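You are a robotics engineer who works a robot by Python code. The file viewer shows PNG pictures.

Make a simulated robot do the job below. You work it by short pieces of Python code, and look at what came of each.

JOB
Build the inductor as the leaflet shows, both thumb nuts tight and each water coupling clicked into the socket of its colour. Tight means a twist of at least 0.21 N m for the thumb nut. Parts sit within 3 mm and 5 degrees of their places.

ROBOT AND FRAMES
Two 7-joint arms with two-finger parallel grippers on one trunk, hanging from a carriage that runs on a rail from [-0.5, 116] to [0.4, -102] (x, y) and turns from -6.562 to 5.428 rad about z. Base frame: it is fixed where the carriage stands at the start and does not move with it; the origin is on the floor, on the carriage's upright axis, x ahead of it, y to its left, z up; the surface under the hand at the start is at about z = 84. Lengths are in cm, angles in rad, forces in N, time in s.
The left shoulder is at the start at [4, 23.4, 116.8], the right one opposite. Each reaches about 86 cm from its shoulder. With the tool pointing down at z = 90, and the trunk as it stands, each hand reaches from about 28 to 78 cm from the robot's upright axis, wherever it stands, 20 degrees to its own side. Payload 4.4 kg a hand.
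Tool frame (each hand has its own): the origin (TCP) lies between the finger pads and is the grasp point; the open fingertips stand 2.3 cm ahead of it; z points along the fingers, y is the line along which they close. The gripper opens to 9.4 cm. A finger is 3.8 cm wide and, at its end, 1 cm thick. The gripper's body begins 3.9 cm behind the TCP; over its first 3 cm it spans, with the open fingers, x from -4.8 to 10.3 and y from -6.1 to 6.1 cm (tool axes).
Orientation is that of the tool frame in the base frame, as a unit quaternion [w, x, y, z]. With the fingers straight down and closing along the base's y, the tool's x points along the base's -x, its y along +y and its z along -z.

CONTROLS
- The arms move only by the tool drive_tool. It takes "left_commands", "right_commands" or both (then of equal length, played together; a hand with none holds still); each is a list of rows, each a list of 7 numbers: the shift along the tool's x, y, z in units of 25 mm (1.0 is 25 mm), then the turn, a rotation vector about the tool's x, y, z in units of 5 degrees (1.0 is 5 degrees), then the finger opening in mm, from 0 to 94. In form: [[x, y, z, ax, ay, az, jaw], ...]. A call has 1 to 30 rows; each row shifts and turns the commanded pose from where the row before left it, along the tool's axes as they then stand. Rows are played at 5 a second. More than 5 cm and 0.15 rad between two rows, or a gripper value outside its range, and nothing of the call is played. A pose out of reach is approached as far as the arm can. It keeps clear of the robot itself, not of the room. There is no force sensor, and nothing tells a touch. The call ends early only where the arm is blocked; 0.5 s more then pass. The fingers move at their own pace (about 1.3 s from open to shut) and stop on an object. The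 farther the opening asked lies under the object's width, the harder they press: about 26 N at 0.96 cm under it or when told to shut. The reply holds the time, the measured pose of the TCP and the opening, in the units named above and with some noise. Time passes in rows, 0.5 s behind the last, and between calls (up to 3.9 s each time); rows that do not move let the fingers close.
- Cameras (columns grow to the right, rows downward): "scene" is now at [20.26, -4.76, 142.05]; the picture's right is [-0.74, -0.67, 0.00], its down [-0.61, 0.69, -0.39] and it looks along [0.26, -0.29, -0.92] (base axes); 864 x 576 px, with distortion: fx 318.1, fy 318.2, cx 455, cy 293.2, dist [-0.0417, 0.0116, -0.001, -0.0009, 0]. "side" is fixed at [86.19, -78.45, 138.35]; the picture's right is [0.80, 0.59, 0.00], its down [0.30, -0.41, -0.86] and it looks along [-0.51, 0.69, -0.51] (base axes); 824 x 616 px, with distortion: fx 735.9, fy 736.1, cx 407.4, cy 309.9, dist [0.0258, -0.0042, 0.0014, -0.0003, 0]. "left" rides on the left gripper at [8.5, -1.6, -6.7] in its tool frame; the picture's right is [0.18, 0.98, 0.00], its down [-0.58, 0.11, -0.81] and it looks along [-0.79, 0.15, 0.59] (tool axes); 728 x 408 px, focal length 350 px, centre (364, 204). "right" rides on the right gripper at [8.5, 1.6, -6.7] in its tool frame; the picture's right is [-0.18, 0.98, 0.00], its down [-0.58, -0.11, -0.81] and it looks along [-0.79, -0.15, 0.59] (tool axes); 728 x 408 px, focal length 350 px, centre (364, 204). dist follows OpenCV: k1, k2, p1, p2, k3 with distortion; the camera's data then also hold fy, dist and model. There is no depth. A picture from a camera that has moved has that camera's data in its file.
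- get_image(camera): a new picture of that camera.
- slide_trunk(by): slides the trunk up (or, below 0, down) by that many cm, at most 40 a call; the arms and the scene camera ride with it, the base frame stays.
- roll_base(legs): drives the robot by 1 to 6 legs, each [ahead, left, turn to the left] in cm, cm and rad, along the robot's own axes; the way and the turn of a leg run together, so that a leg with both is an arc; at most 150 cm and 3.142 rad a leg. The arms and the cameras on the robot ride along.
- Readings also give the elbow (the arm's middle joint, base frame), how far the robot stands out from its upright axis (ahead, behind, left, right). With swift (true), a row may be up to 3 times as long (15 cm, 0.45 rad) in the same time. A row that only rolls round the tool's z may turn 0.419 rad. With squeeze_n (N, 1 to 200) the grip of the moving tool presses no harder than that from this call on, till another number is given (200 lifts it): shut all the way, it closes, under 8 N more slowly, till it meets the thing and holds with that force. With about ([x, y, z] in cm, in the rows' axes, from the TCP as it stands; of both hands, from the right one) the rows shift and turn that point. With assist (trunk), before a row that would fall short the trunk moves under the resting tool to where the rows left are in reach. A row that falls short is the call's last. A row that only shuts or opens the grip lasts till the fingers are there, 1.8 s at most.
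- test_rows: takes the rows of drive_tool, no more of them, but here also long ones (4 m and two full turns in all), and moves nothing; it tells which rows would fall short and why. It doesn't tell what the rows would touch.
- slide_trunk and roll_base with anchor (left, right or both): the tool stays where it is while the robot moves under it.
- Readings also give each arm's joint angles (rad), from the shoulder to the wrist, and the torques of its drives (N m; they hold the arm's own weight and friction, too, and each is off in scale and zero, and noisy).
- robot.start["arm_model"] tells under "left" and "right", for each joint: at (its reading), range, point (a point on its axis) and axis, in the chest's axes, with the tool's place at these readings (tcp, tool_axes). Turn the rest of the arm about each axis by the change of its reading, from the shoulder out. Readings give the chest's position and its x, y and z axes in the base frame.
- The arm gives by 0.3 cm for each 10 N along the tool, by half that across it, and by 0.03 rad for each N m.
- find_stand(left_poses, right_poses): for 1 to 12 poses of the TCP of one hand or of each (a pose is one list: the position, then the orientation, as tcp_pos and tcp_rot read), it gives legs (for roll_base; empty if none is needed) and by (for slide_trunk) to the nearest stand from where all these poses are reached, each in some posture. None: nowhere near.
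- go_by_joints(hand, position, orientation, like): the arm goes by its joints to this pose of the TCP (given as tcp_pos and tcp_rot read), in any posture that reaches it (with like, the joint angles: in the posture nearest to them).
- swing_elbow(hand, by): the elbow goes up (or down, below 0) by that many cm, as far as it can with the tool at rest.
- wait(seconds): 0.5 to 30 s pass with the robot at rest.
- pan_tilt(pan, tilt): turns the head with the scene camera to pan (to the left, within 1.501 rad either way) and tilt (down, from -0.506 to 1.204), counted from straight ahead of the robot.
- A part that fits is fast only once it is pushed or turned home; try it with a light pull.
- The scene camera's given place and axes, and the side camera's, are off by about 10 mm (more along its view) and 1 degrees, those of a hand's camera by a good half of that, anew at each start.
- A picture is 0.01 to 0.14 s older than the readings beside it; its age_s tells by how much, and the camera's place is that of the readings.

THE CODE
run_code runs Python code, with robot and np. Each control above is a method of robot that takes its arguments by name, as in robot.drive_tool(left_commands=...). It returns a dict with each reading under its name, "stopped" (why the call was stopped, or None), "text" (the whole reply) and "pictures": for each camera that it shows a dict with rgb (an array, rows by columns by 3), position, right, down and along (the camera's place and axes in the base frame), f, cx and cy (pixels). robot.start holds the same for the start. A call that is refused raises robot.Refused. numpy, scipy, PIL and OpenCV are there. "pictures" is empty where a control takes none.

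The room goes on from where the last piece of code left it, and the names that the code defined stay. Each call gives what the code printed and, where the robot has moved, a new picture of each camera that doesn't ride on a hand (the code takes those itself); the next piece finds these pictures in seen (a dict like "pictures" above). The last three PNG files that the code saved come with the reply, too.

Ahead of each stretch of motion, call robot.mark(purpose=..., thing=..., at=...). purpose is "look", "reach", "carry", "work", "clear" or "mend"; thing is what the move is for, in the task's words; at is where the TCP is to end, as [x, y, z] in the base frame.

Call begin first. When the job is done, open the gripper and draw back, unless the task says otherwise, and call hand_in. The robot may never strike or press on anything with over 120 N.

Request:
begin()

```text
The code runs in /workdir/runs/start0.
time_s: 0.0
left_tcp_pos: [44.86, -0.16, 109.64]
left_tcp_rot: [0.0, 0.0, 1.0, 0.0]
left_finger_gap: 9.4
left_joint angles: [1.412, 0.229, -1.119, 1.817, 1.513, -2.011, 1.541]
left_joint torques: [20.22, 0.07, 8.06, -0.23, 0.04, -0.07, -0.07]
left_elbow: [40.6, 29.48, 112.28]
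right_tcp_pos: [42.52, -41.66, 116.28]
right_tcp_rot: [0.001, 0.0, 1.0, -0.001]
right_finger_gap: 9.43
right_joint angles: [1.566, 1.258, -1.096, 1.922, 1.74, -2.011, 0.7]
right_joint torques: [11.75, -0.1, 8.4, -1.13, 0.12, 0.18, -0.07]
right_elbow: [17.94, -58.14, 117.88]
trunk travel left (down, up): [-30.5, 46.5]
robot x, y, heading: [0.26, 0.24, 0.002]
stands out: [49.7, 9.4, 36.0, 65.8]
chest position: [-0.17, -0.1, 116.76]
chest axes: [[1.0, 0.0, 0.0], [0.0, 1.0, 0.0], [0.0, 0.0, 1.0]]
head pan, tilt: [-0.841, 1.171]
at 0 s; pictures: scene, side
```

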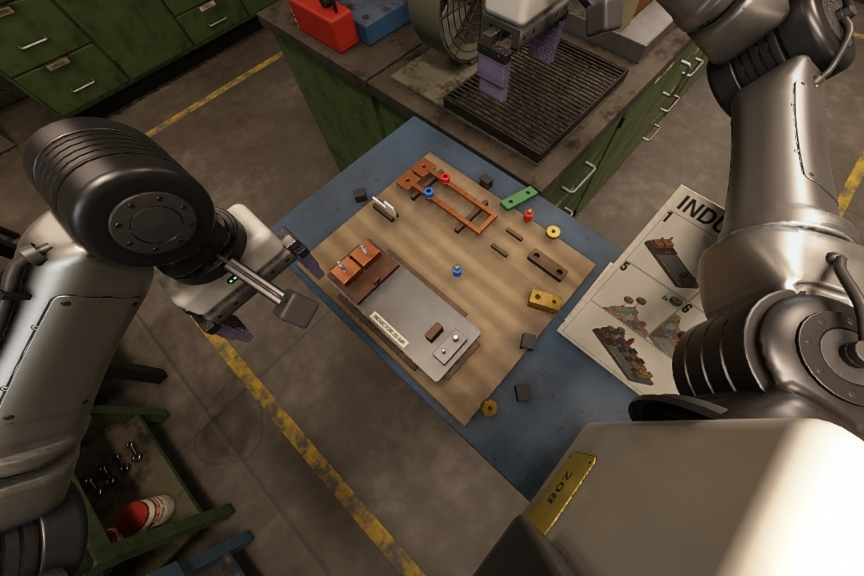

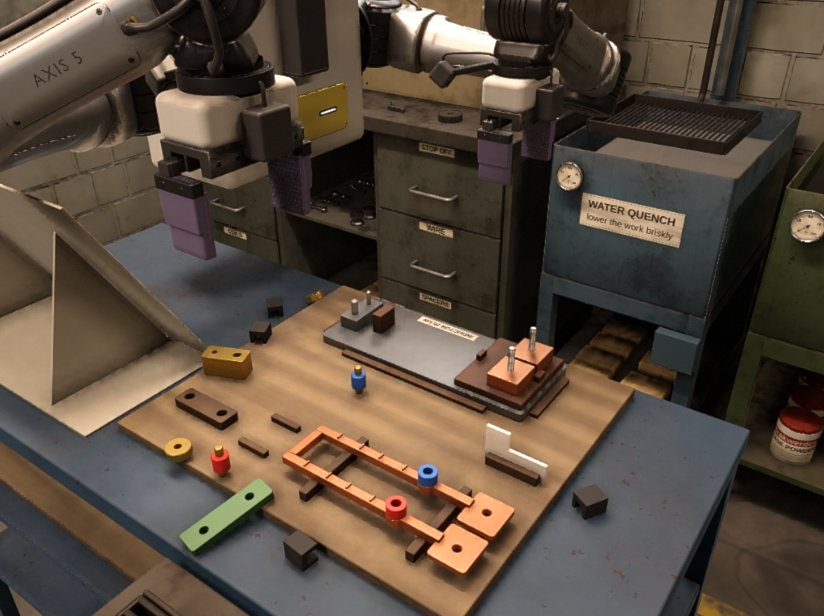

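```python
import numpy as np, cv2, os
from PIL import Image
print(robot.start.keys())
for k,v in robot.start.items():
    if k not in('pictures','text'): print(k,v)
for k,p in robot.start['pictures'].items():
    print(k,{a:(b if a!='rgb' else b.shape) for a,b in p.items()})
print(os.getcwd(), os.listdir('.'))
def crop(p,box,s,name):
    im=Image.fromarray(p['rgb'] if isinstance(p,dict) else p).crop(box)
    im=im.resize((int(im.width*s),int(im.height*s)),Image.LANCZOS); im.save(name)
P=robot.start['pictures']
crop(P['scene'],(280,120,640,440),3.5,'a.png')
crop(P['side'],(100,260,660,616),2.5,'b.png')
```

```text
dict_keys(['stopped', 'text', 'time_s', 'left_tcp_pos', 'left_tcp_rot', 'left_finger_gap', 'left_joint angles', 'left_joint torques', 'left_elbow', 'right_tcp_pos', 'right_tcp_rot', 'right_finger_gap', 'right_joint angles', 'right_joint torques', 'right_elbow', 'trunk travel left (down, up)', 'robot x, y, heading', 'stands out', 'chest position', 'chest axes', 'head pan, tilt', 'pictures', 'arm_model'])
stopped None
time_s 0.0
left_tcp_pos [44.86, -0.16, 109.64]
left_tcp_rot [0.0, 0.0, 1.0, 0.0]
left_finger_gap 9.4
left_joint angles [1.412, 0.229, -1.119, 1.817, 1.513, -2.011, 1.541]
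left_joint torques [20.22, 0.07, 8.06, -0.23, 0.04, -0.07, -0.07]
left_elbow [40.6, 29.48, 112.28]
right_tcp_pos [42.52, -41.66, 116.28]
right_tcp_rot [0.001, 0.0, 1.0, -0.001]
right_finger_gap 9.43
right_joint angles [1.566, 1.258, -1.096, 1.922, 1.74, -2.011, 0.7]
right_joint torques [11.75, -0.1, 8.4, -1.13, 0.12, 0.18, -0.07]
right_elbow [17.94, -58.14, 117.88]
trunk travel left (down, up) [-30.5, 46.5]
robot x, y, heading [0.26, 0.24, 0.002]
stands out [49.7, 9.4, 36.0, 65.8]
chest position [-0.17, -0.1, 116.76]
chest axes [[1.0, 0.0, 0.0], [0.0, 1.0, 0.0], [0.0, 0.0, 1.0]]
head pan, tilt [-0.841, 1.171]
arm_model {'left': {'at': [1.41197, 0.22881, -1.11806, 1.81759, 1.51372, -2.0101, 1.5406], 'range': [[-1.15192, 2.96706], [-0.40143, 2.56563], [-2.56563, 2.56563], [0.03491, 2.51327], [-2.86234, 2.86234], [-2.00713, 2.00713], [-3.00197, 3.00197]], 'point': [[4.0, 16.14, 0.0], [4.0, 23.43, 0.0], [14.8, 25.98, -1.73], [40.86, 29.19, -4.52], [44.27, 19.78, -0.25], [44.87, -0.24, 9.16], [44.87, -0.24, 3.66]], 'axis': [[0.0, -1.0, 0.0], [0.1581, 0.0, 0.9874], [-0.9617, -0.2267, 0.154], [-0.0443, -0.426, -0.9036], [-0.0274, 0.9047, -0.4252], [-0.9995, -0.0302, 0.0], [0.0, -0.0001, 1.0]], 'slides': [False, False, False, False, False, False, False], 'tcp': [44.87, -0.24, -7.04], 'tool_axes': [[-1.0, -0.0001, 0.0], [-0.0001, 1.0, 0.0001], [0.0, 0.0001, -1.0]]}, 'right': {'at': [1.56539, 1.25786, -1.09676, 1.92178, 1.74062, -2.0101, 0.70058], 'range': [[-1.15192, 2.96706], [-0.40143, 2.56563], [-2.56563, 2.56563], [0.03491, 2.51327], [-2.86234, 2.86234], [-2.00713, 2.00713], [-3.00197, 3.00197]], 'point': [[4.0, -16.14, 0.0], [4.0, -23.44, 0.0], [7.46, -34.12, -0.02], [18.18, -58.21, 1.35], [27.2, -54.62, 6.26], [42.5, -41.69, 15.66], [42.51, -41.69, 10.16]], 'axis': [[0.0, -1.0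, 0.0], [-0.0055, 0.0, -1.0], [0.3078, -0.9514, -0.0017], [-0.4294, -0.1405, 0.8921], [0.6914, 0.5844, 0.4248], [0.6452, -0.764, 0.0008], [0.0002, -0.0009, -1.0]], 'slides': [False, False, False, False, False, False, False], 'tcp': [42.51, -41.7, -0.54], 'tool_axes': [[-1.0, -0.0007, -0.0002], [-0.0007, 1.0, -0.0009], [0.0002, -0.0009, -1.0]]}}
scene {'position': array([ 20.26,  -4.76, 142.05]), 'right': array([-0.7449, -0.6671,  0.    ]), 'down': array([-0.6146,  0.6863, -0.3888]), 'along': array([ 0.2594, -0.2896, -0.9213]), 'f': 318.1, 'cx': 455.0, 'cy': 293.2, 'fy': 318.2, 'dist': array([-0.0417,  0.0116, -0.001 , -0.0009,  0.    ]), 'model': 'radial', 'age_s': 0.077, 'rgb': (576, 864, 3)}
right {'position': array([ 33.93, -40.  , 122.91]), 'right': array([ 0.1822,  0.9832, -0.0019]), 'down': array([ 0.582 , -0.1063,  0.8063]), 'along': array([ 0.7925, -0.148 , -0.5916]), 'f': 349.9, 'cx': 364.0, 'cy': 204.0, 'age_s': 0.097, 'rgb': (408, 728, 3)}
left {'position': array([ 36.4 ,  -1.85, 116.4 ]), 'right': array([-1.831e-01,  9.831e-01, -4.000e-04]), 'down': array([0.5808, 0.1085, 0.8068]), 'along': array([ 0.7932,  0.1475, -0.5909]), 'f': 349.9, 'cx': 364.0, 'cy': 204.0, 'age_s': 0.081, 'rgb': (408, 728, 3)}
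side {'position': array([ 86.19, -78.45, 138.35]), 'right': array([0.804 , 0.5946, 0.    ]), 'down': array([ 0.3016, -0.4079, -0.8618]), 'along': array([-0.5124,  0.6929, -0.5073]), 'f': 735.9, 'cx': 407.4, 'cy': 309.9, 'fy': 736.1, 'dist': array([ 0.0258, -0.0042,  0.0014, -0.0003,  0.    ]), 'model': 'radial', 'age_s': 0.069, 'rgb': (616, 824, 3)}
/workdir/runs/start0 ['now.json', '.link', '.new', '.mark', '.shown', 'printed.txt', 'pics']
at 0 s; pictures: a.png, b.png
```

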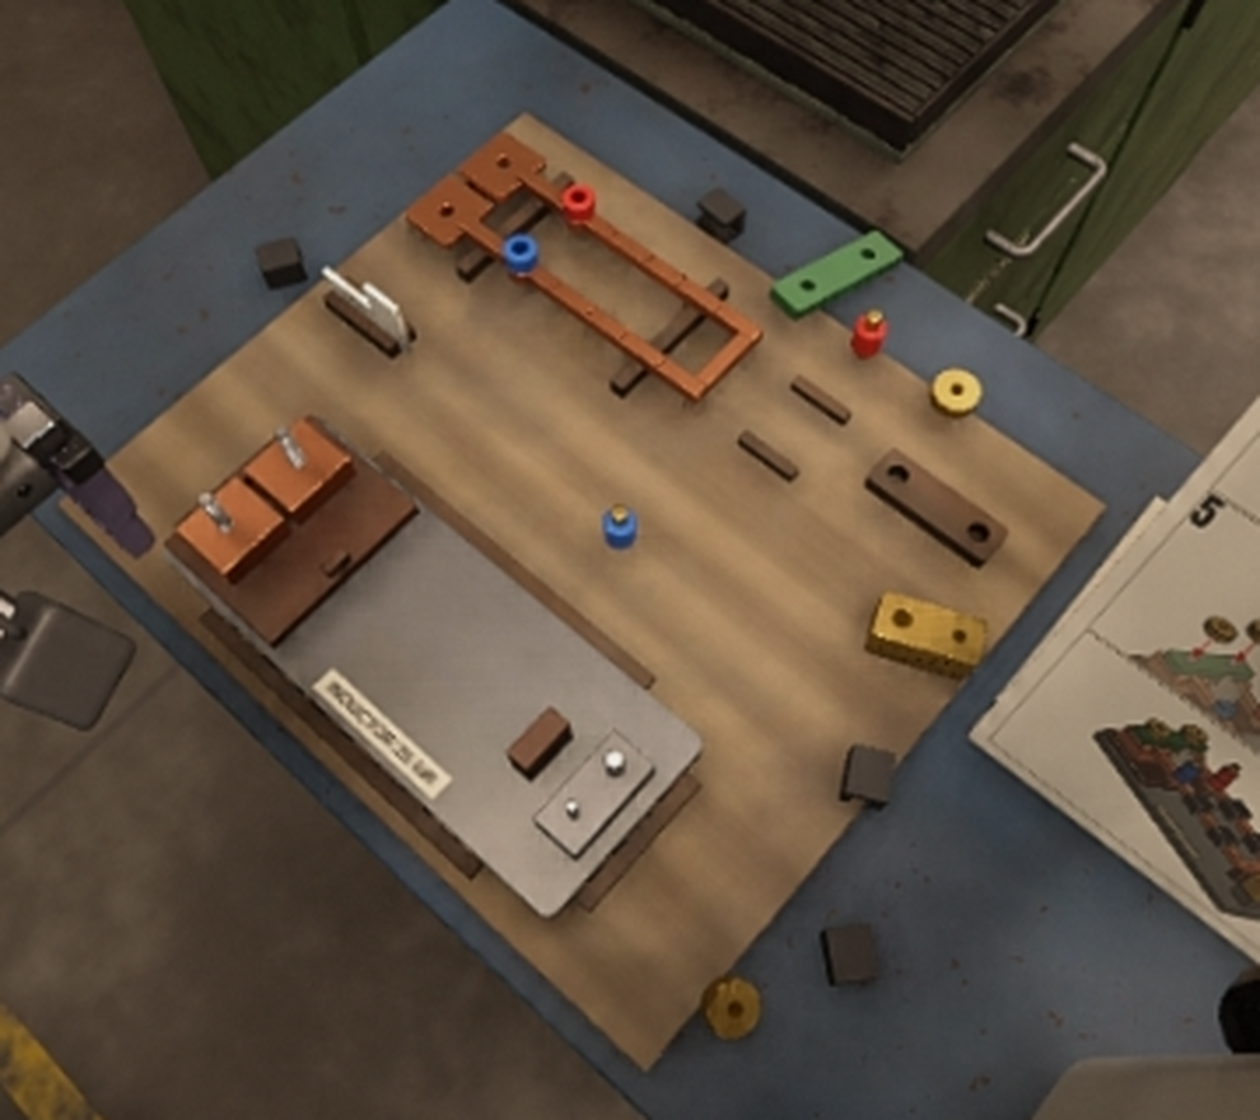

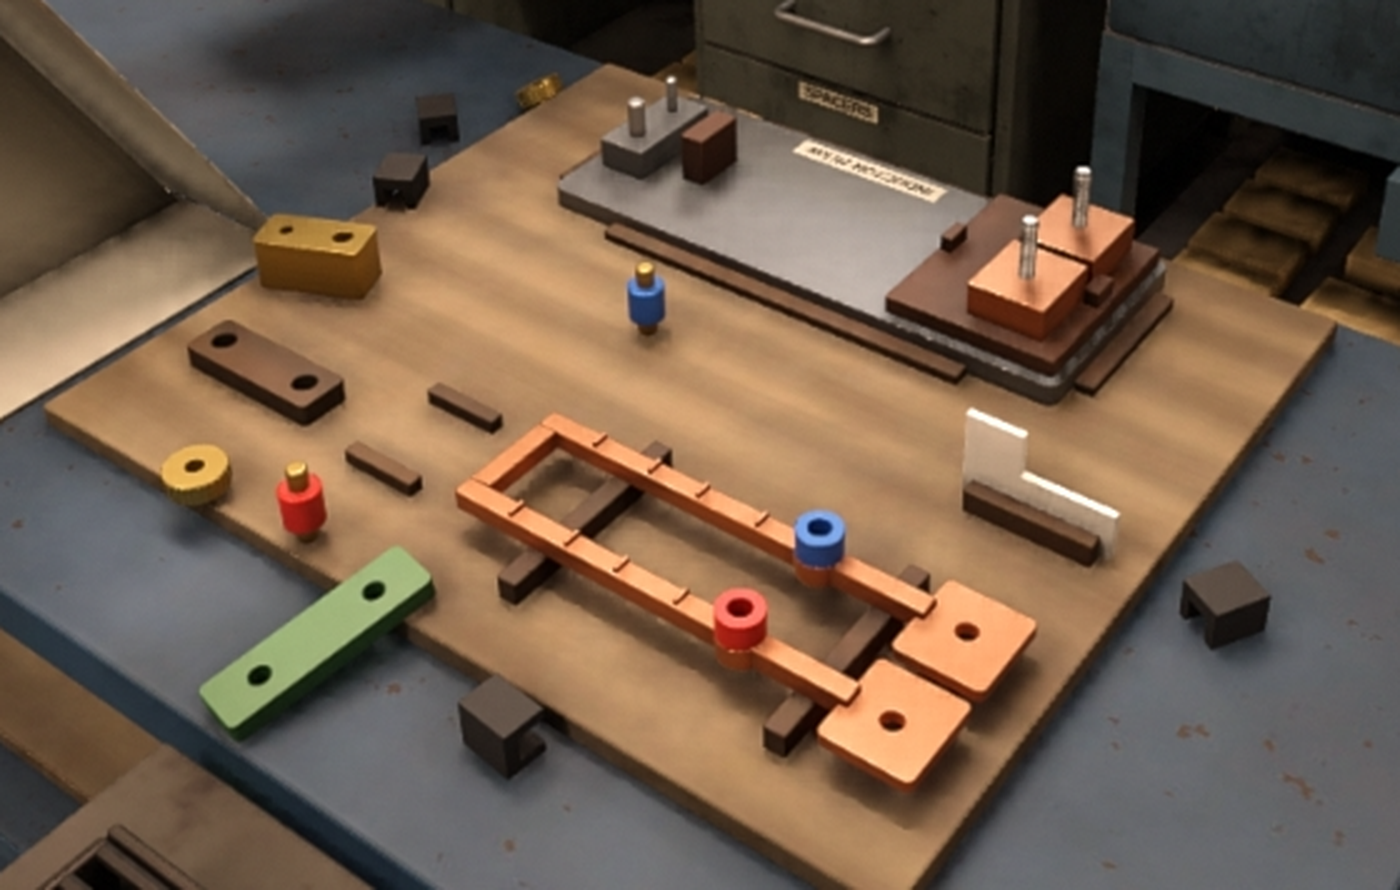

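```python
Image.fromarray(P['left']['rgb']).save('a.png');Image.fromarray(P['right']['rgb']).save('b.png')
crop(P['scene'],(540,170,760,420),5,'c.png')
def ray(p,u,v):
    K=np.array([[p['f'],0,p['cx']],[0,p.get('fy',p['f']),p['cy']],[0,0,1]])
    d=p.get('dist',None)
    if d is not None:
        x,y=cv2.undistortPointsIter(np.array([[[u,v]]],float),K,np.array(d,float),None,None,(3,50,1e-9))[0,0]
    else: x,y=(u-p['cx'])/p['f'],(v-p['cy'])/p['f']
    r=np.array(p['right'])*x+np.array(p['down'])*y+np.array(p['along'])
    return np.array(p['position'],float),r/np.linalg.norm(r)
def onz(p,u,v,z):
    o,r=ray(p,u,v); return o+r*(z-o[2])/r[2]
def proj(p,X):
    X=np.atleast_2d(np.array(X,float))-np.array(p['position'])
    c=np.stack([X@p['right'],X@p['down'],X@p['along']],1)
    x,y=c[:,0]/c[:,2],c[:,1]/c[:,2]
    d=p.get('dist',None)
    if d is not None:
        k1,k2,p1,p2,k3=d; r2=x*x+y*y; g=1+k1*r2+k2*r2*r2+k3*r2**3
        x,y=x*g+2*p1*x*y+p2*(r2+2*x*x), y*g+p1*(r2+2*y*y)+2*p2*x*y
    return np.stack([x*p['f']+p['cx'],y*p.get('fy',p['f'])+p['cy']],1)
def tri(obs):
    A=np.zeros((3,3));b=np.zeros(3);rs=[]
    for p,u,v in obs:
        o,r=ray(p,u,v);M=np.eye(3)-np.outer(r,r);A+=M;b+=M@o;rs.append((o,M))
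    X=np.linalg.solve(A,b)
    return X,[round(float(np.linalg.norm(M@(X-o))),2) for o,M in rs]
S,D=P['scene'],P['side']
sc=lambda x,y:(S,280+x/3.5,120+y/3.5)
sd=lambda x,y:(D,100+x/2.5,260+y/2.5)
pairs={'blue plug top':((620,512),(645,269)),'red plug top':((874,318),(296,469)),'nut1':((957,389),(194,465)),'redsock':((578,197),(740,606)),'bluesock':((520,248),(819,526)),
'holeR':((503,162),(891,720)),'holeB':((446,210),(966,631)),'g1':((868,254),(259,676)),'g2':((808,286),(373,591)),'br1':((898,473),(304,382)),'br2':((978,532),(224,341)),
'y1':((902,618),(343,237)),'y2':((959,636),(286,230)),'stud1':((281,435),(1029,219)),'stud2':((205,499),(1082,171)),'pinbig':((615,762),(636,101)),'pinsm':((573,810),(671,79)),
'c1':((1105,507),(47,404)),'c2':((645,1070),(610,66))}
for k,(a,b) in pairs.items():
    X,e=tri([sc(*a),sd(*b)]);print(k,X.round(1),e)
for u,v in[(558,331),(683,185),(640,390)]:print(onz(S,u,v,84))
```

```text
blue plug top [ 39.  -25.4  88.9] [0.61, 0.61]
red plug top [ 36.5 -44.5  89. ] [0.81, 0.81]
nut1 [ 30.5 -45.3  86.8] [0.89, 0.89]
redsock [ 55.6 -40.   89. ] [0.7, 0.7]
bluesock [ 55.5 -34.8  88.9] [0.66, 0.66]
holeR [ 62.2 -40.   87.4] [0.7, 0.7]
holeB [ 62.2 -34.8  87.4] [0.68, 0.68]
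g1 [ 40.8 -50.8  85.6] [0.94, 0.94]
g2 [ 41.8 -45.7  86.4] [0.84, 0.84]
br1 [ 29.8 -38.6  86.5] [0.81, 0.81]
br2 [ 24.2 -38.6  86.4] [0.84, 0.84]
y1 [ 24.2 -30.9  87.9] [0.72, 0.72]
y2 [ 21.4 -32.1  87.9] [0.74, 0.74]
stud1 [ 54.  -15.8  92.3] [0.46, 0.46]
stud2 [ 54.  -10.8  92.3] [0.42, 0.42]
pinbig [ 29.8 -14.8  89.9] [0.5, 0.5]
pinsm [ 29.7 -11.8  89.9] [0.49, 0.49]
c1 [ 19.8 -45.4  85.2] [1.03, 1.03]
c2 [19.6 -5.5 84.7] [0.55, 0.55]
[ 16.85561292 -30.2422715   84.        ]
[ 14.79093938 -79.91322047  84.        ]
[ -0.50775926 -31.05934779  84.        ]
at 0 s; pictures: a.png, b.png, c.png
```

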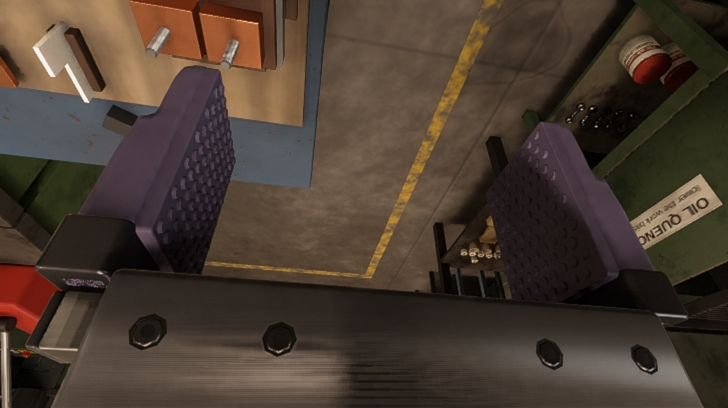

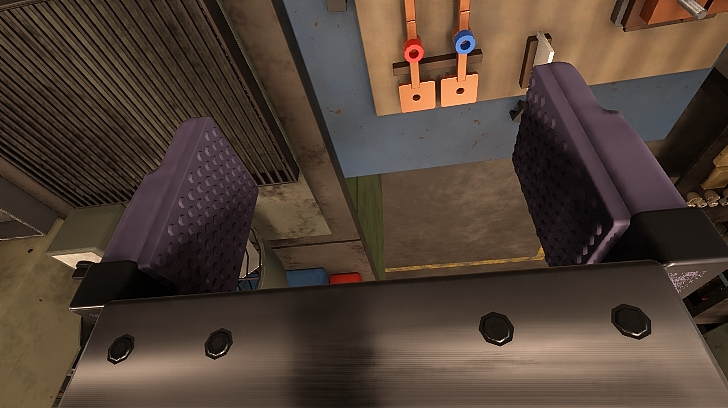

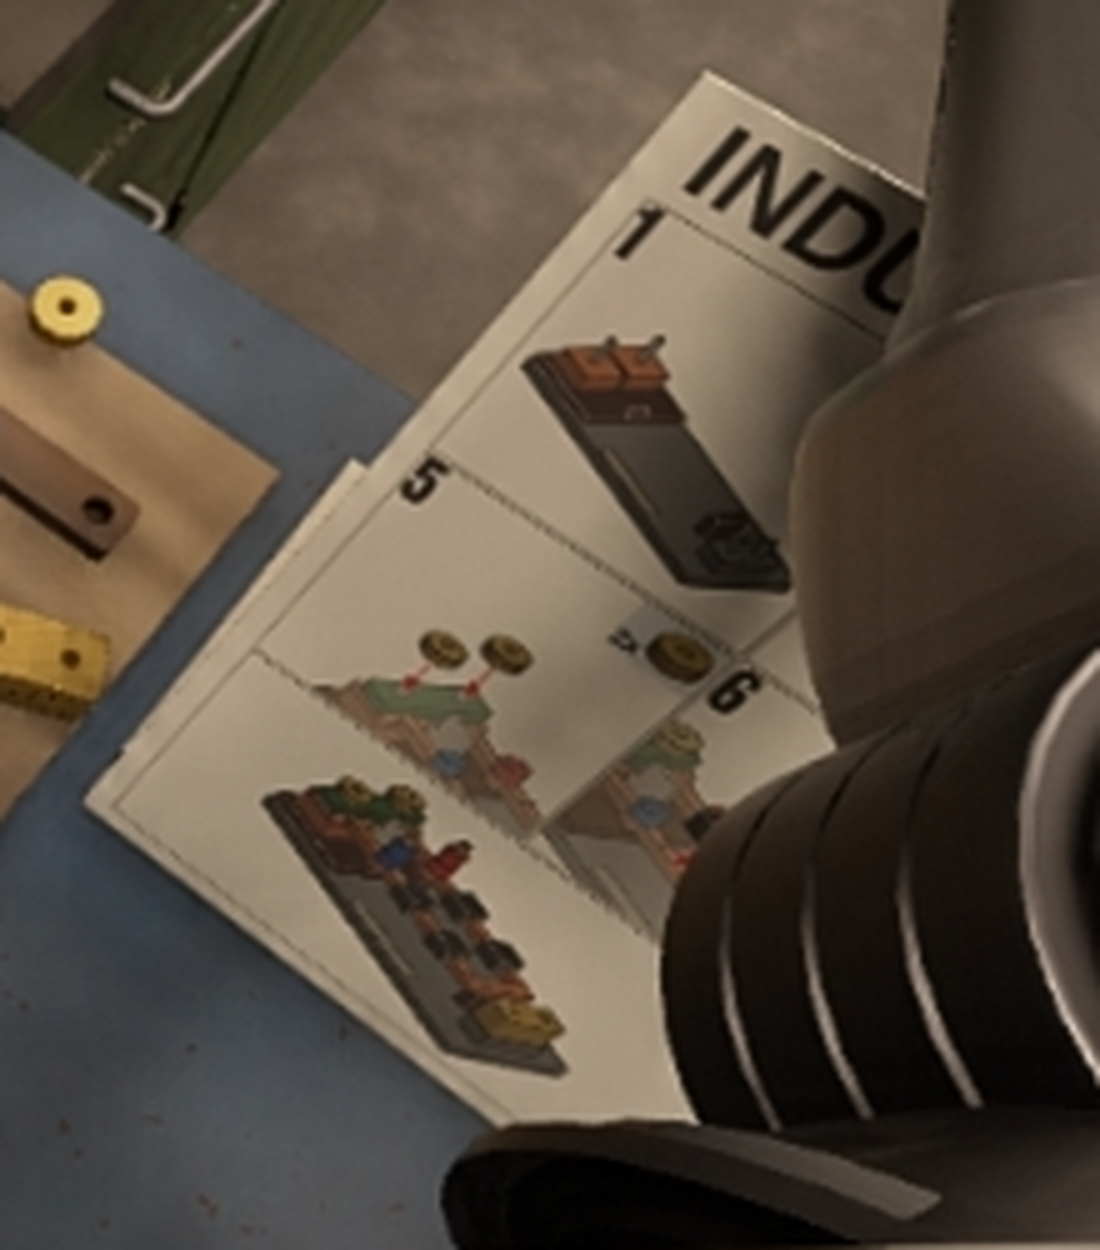

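```python
crop(D,(0,0,420,460),2.8,'a.png')
for a,b in [((683,185),(55,203)),((683,185),(0,184)),((558,331),(205,348)),((611,262),(85,435))]:
    print(tri([(S,*a),(D,*b)]))
print(robot.start['text'])
```

```text
(array([ 17.59667746, -44.54044423, 110.8184217 ]), [0.47, 0.47])
(array([ 16.37032774, -46.82625574, 111.64074053]), [1.88, 1.88])
(array([ 17.03085912, -29.56882967,  85.28770823]), [0.14, 0.14])
(array([ 17.78850803, -48.61628862,  84.45086976]), [1.09, 1.09])
time_s: 0.0
left_tcp_pos: [44.86, -0.16, 109.64]
left_tcp_rot: [0.0, 0.0, 1.0, 0.0]
left_finger_gap: 9.4
left_joint angles: [1.412, 0.229, -1.119, 1.817, 1.513, -2.011, 1.541]
left_joint torques: [20.22, 0.07, 8.06, -0.23, 0.04, -0.07, -0.07]
left_elbow: [40.6, 29.48, 112.28]
right_tcp_pos: [42.52, -41.66, 116.28]
right_tcp_rot: [0.001, 0.0, 1.0, -0.001]
right_finger_gap: 9.43
right_joint angles: [1.566, 1.258, -1.096, 1.922, 1.74, -2.011, 0.7]
right_joint torques: [11.75, -0.1, 8.4, -1.13, 0.12, 0.18, -0.07]
right_elbow: [17.94, -58.14, 117.88]
trunk travel left (down, up): [-30.5, 46.5]
robot x, y, heading: [0.26, 0.24, 0.002]
stands out: [49.7, 9.4, 36.0, 65.8]
chest position: [-0.17, -0.1, 116.76]
chest axes: [[1.0, 0.0, 0.0], [0.0, 1.0, 0.0], [0.0, 0.0, 1.0]]
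head pan, tilt: [-0.841, 1.171]
at 0 s; pictures: a.png
```

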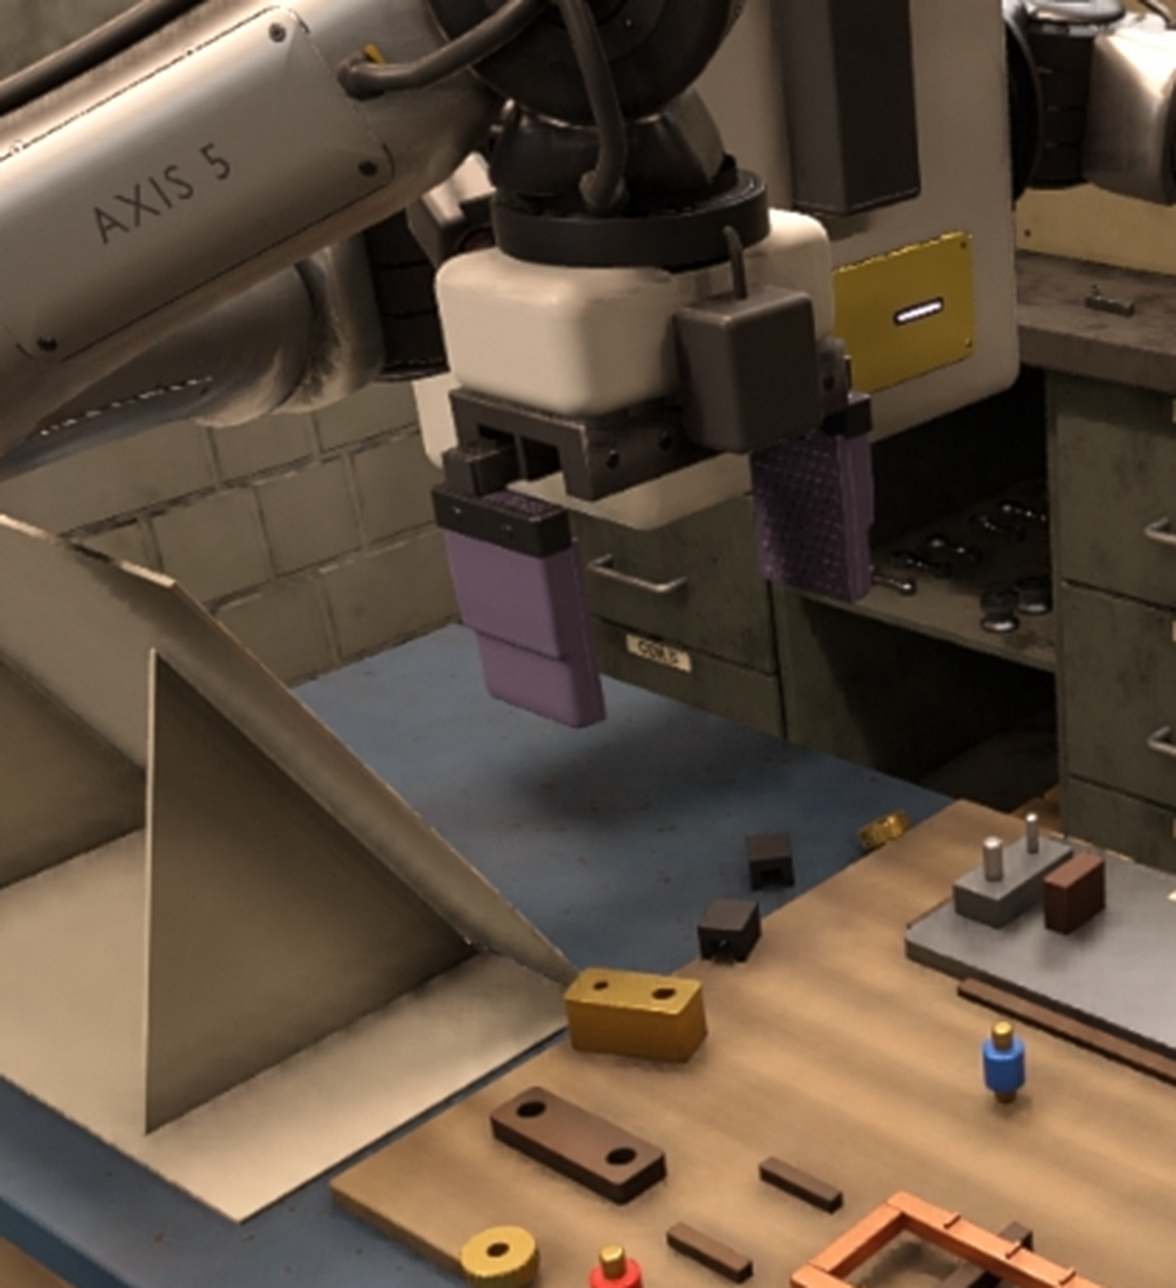

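```python
robot.mark(purpose="look",thing="leaflet",at=[27.8,-35.2,115.6])
r=robot.slide_trunk(by=6);print(r['stopped'])
r=robot.roll_base(legs=[[0,0,-0.9]]);print(r['text'])
r=robot.pan_tilt(pan=-0.95,tilt=1.1);print(r['text'])
```

```text
None
time_s: 4.1
left_tcp_pos: [27.55, -35.49, 115.72]
left_tcp_rot: [0.0, 0.437, 0.9, 0.0]
left_finger_gap: 9.4
left_joint angles: [1.417, 0.227, -1.114, 1.815, 1.518, -2.014, 1.541]
left_joint torques: [18.69, 0.73, 7.46, 0.64, 0.06, -0.04, 0.05]
left_elbow: [48.02, -14.26, 118.2]
right_tcp_pos: [-6.55, -59.18, 122.36]
right_tcp_rot: [0.0, 0.437, 0.899, 0.0]
right_finger_gap: 9.43
right_joint angles: [1.564, 1.255, -1.087, 1.918, 1.742, -2.019, 0.702]
right_joint torques: [12.02, -0.54, 8.34, -1.36, 0.1, 0.05, -0.05]
right_elbow: [-34.49, -50.42, 123.93]
trunk travel left (down, up): [-36.2, 40.8]
robot x, y, heading: [0.01, 0.33, -0.9]
stands out: [49.7, 9.4, 35.9, 65.7]
chest position: [0.08, -0.01, 122.51]
chest axes: [[0.6178, -0.7863, 0.0], [0.7863, 0.6178, 0.0001], [-0.0001, 0.0, 1.0]]
head pan, tilt: [-0.841, 1.171]
time_s: 5.2
left_tcp_pos: [27.53, -35.5, 115.71]
left_tcp_rot: [0.0, 0.438, 0.899, 0.0]
left_finger_gap: 9.4
left_joint angles: [1.415, 0.227, -1.114, 1.815, 1.518, -2.014, 1.541]
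left_joint torques: [19.32, 0.03, 7.04, 0.52, 0.06, -0.1, -0.01]
left_elbow: [48.02, -14.26, 118.2]
right_tcp_pos: [-6.58, -59.18, 122.37]
right_tcp_rot: [-0.001, 0.437, 0.899, -0.001]
right_finger_gap: 9.43
right_joint angles: [1.564, 1.255, -1.087, 1.918, 1.742, -2.019, 0.702]
right_joint torques: [11.45, -0.2, 8.38, -1.23, 0.12, 0.17, -0.06]
right_elbow: [-34.49, -50.42, 123.93]
trunk travel left (down, up): [-36.2, 40.8]
robot x, y, heading: [0.02, 0.33, -0.902]
stands out: [49.7, 9.4, 35.9, 65.8]
chest position: [0.07, -0.01, 122.51]
chest axes: [[0.6175, -0.7866, 0.0], [0.7866, 0.6175, 0.0], [0.0, 0.0, 1.0]]
head pan, tilt: [-0.949, 1.1]
at 5 s; pictures: scene, side
```

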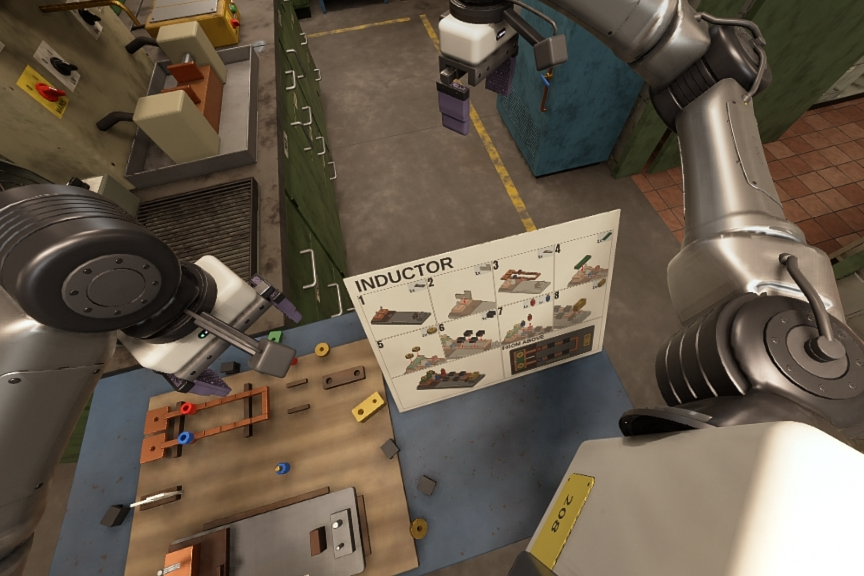

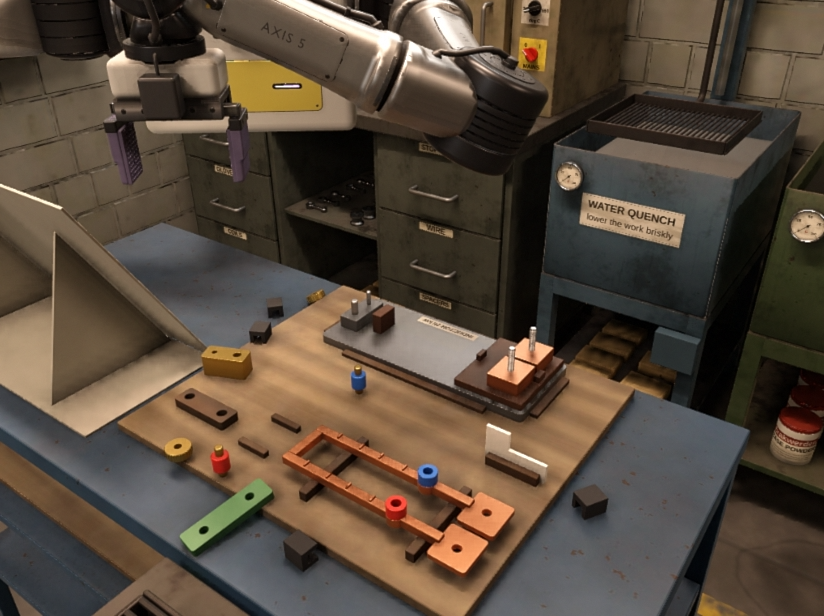

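```python
def grab(cam,n=1):
    ps=[];rs=[]
    for i in range(n):
        r=robot.get_image(camera=cam);ps.append(r['pictures'][cam]);rs.append(r)
    p=dict(ps[-1]);p['rgbf']=np.mean([q['rgb'].astype(float) for q in ps],0);p['rgb']=p['rgbf'].round().astype(np.uint8)
    for k in('position','right','down','along'):p[k]=np.mean([q[k] for q in ps],0)
    p['rs']=rs
    return p
S2=grab('scene',6)
print(S2['rs'][0]['text']); print(S2['rs'][-1]['time_s'],[q['pictures']['scene']['position'] for q in S2['rs']])
def undist(p,pts):
    K=np.array([[p['f'],0,p['cx']],[0,p.get('fy',p['f']),p['cy']],[0,0,1]])
    return cv2.undistortPoints(np.array(pts,float)[:,None],K,np.array(p['dist'],float))[:,0]
c=undist(S2,[(343,277),(620,209),(602,350),(400,412)])
W,H=2100,1485
Hm=cv2.getPerspectiveTransform(np.float32([[0,0],[W,0],[W,H],[0,H]]),np.float32(c))
gx,gy=np.meshgrid(np.arange(W),np.arange(H));g=np.stack([gx,gy,np.ones_like(gx)],-1)@Hm.T
x,y=g[...,0]/g[...,2],g[...,1]/g[...,2]
k1,k2,p1,p2,k3=S2['dist'];r2=x*x+y*y;gg=1+k1*r2+k2*r2*r2
u=(x*gg+2*p1*x*y+p2*(r2+2*x*x))*S2['f']+S2['cx'];v=(y*gg+p1*(r2+2*y*y)+2*p2*x*y)*S2['fy']+S2['cy']
flat=cv2.remap(S2['rgbf'].astype(np.float32),u.astype(np.float32),v.astype(np.float32),cv2.INTER_LANCZOS4)
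flat=np.clip(255*(np.clip(flat,0,255)/200)**0.8,0,255).astype(np.uint8)
Image.fromarray(flat).save('a.png')
```

```text
taken
Traceback (most recent call last):
  File "code5", line 10, in <module>
    print(S2['rs'][0]['text']); print(S2['rs'][-1]['time_s'],[q['pictures']['scene']['position'] for q in S2['rs']])
                                      ~~~~~~~~~~~~^^^^^^^^^^
KeyError: 'time_s'
at 5 s; pictures: none, as the robot has not moved
```

```python
print(S2['rs'][0].keys(),[q['pictures']['scene']['position'] for q in S2['rs']])
def undist(p,pts):
    K=np.array([[p['f'],0,p['cx']],[0,p.get('fy',p['f']),p['cy']],[0,0,1]])
    return cv2.undistortPoints(np.array(pts,float)[:,None],K,np.array(p['dist'],float))[:,0]
c=undist(S2,[(343,277),(620,209),(602,350),(400,412)])
W,H=1800,1273
Hm=cv2.getPerspectiveTransform(np.float32([[0,0],[W,0],[W,H],[0,H]]),np.float32(c))
gx,gy=np.meshgrid(np.arange(W),np.arange(H));g=np.stack([gx,gy,np.ones_like(gx)],-1)@Hm.T
x,y=g[...,0]/g[...,2],g[...,1]/g[...,2]
k1,k2,p1,p2,k3=S2['dist'];r2=x*x+y*y;gg=1+k1*r2+k2*r2*r2
u=(x*gg+2*p1*x*y+p2*(r2+2*x*x))*S2['f']+S2['cx'];v=(y*gg+p1*(r2+2*y*y)+2*p2*x*y)*S2['fy']+S2['cy']
flat=cv2.remap(S2['rgbf'].astype(np.float32),u.astype(np.float32),v.astype(np.float32),cv2.INTER_LANCZOS4)
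flat=np.clip(255*(np.clip(flat,0,255)/200)**0.8,0,255).astype(np.uint8)
Image.fromarray(flat).save('a.png')
print(np.std([q['pictures']['scene']['rgb'].astype(float) for q in S2['rs']],0).mean())
```

```text
dict_keys(['stopped', 'text', 'taken', 'pictures']) [array([  7.93, -19.31, 148.26]), array([  7.93, -19.31, 148.26]), array([  7.93, -19.31, 148.26]), array([  7.93, -19.31, 148.26]), array([  7.93, -19.31, 148.26]), array([  7.93, -19.31, 148.26])]
0.6576367909073679
at 5 s; pictures: a.png
```

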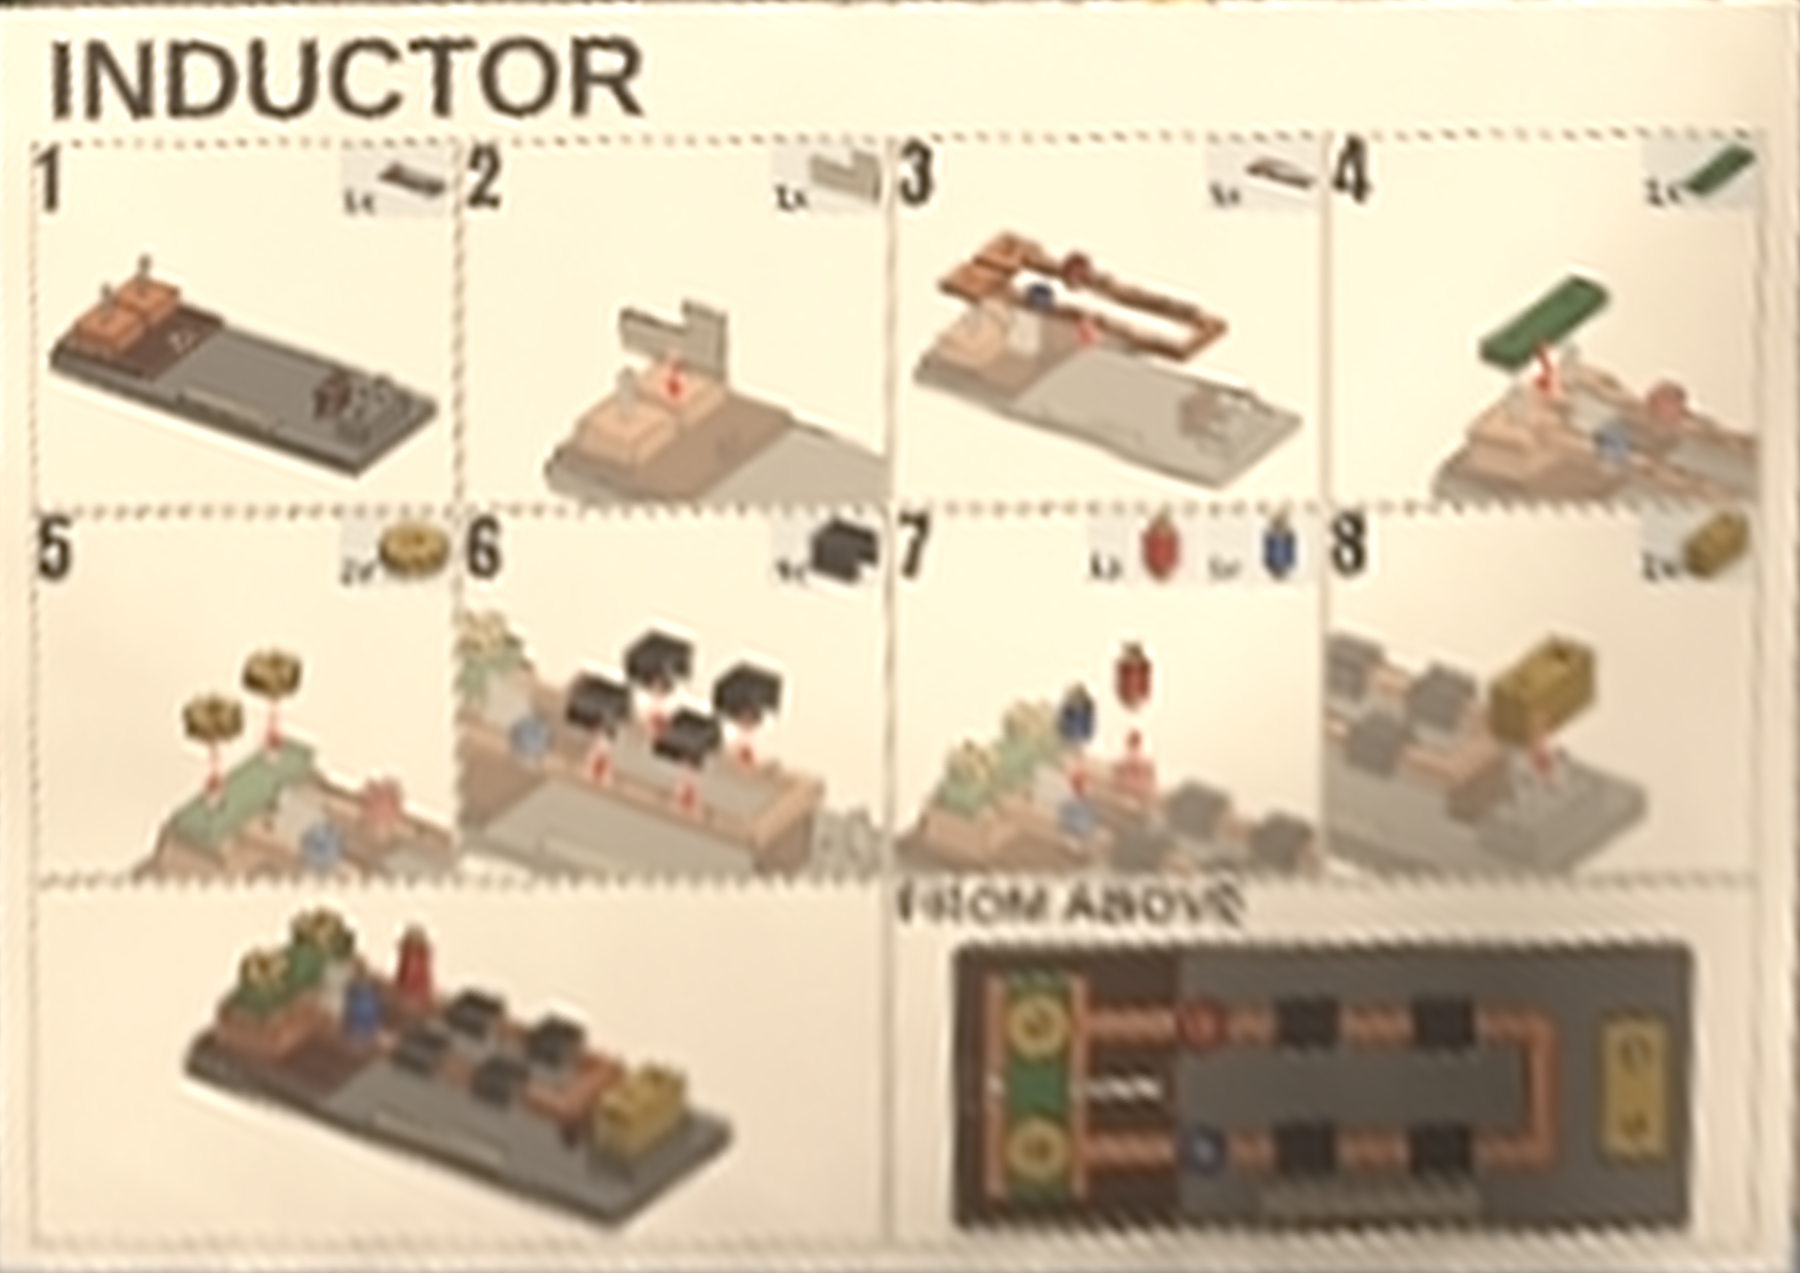

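```python
D2=grab('side',8);L2=grab('left',3)
crop(S2,(90,320,450,576),4.5,'a.png')
crop(D2,(420,300,640,530),6,'b.png')
crop(L2,(0,0,728,408),2,'c.png')
print({k:v for k,v in L2.items() if k not in('rgb','rgbf','rs')}, L2['rs'][0]['taken'])
```

```text
{'position': array([ 21.01, -29.8 , 122.44]), 'right': array([0.66  , 0.7513, 0.002 ]), 'down': array([ 0.4442, -0.3924,  0.8054]), 'along': array([ 0.6058, -0.5307, -0.5927]), 'f': 349.9, 'cx': 364.0, 'cy': 204.0, 'age_s': 0.084}
at 5 s; pictures: a.png, b.png, c.png
```

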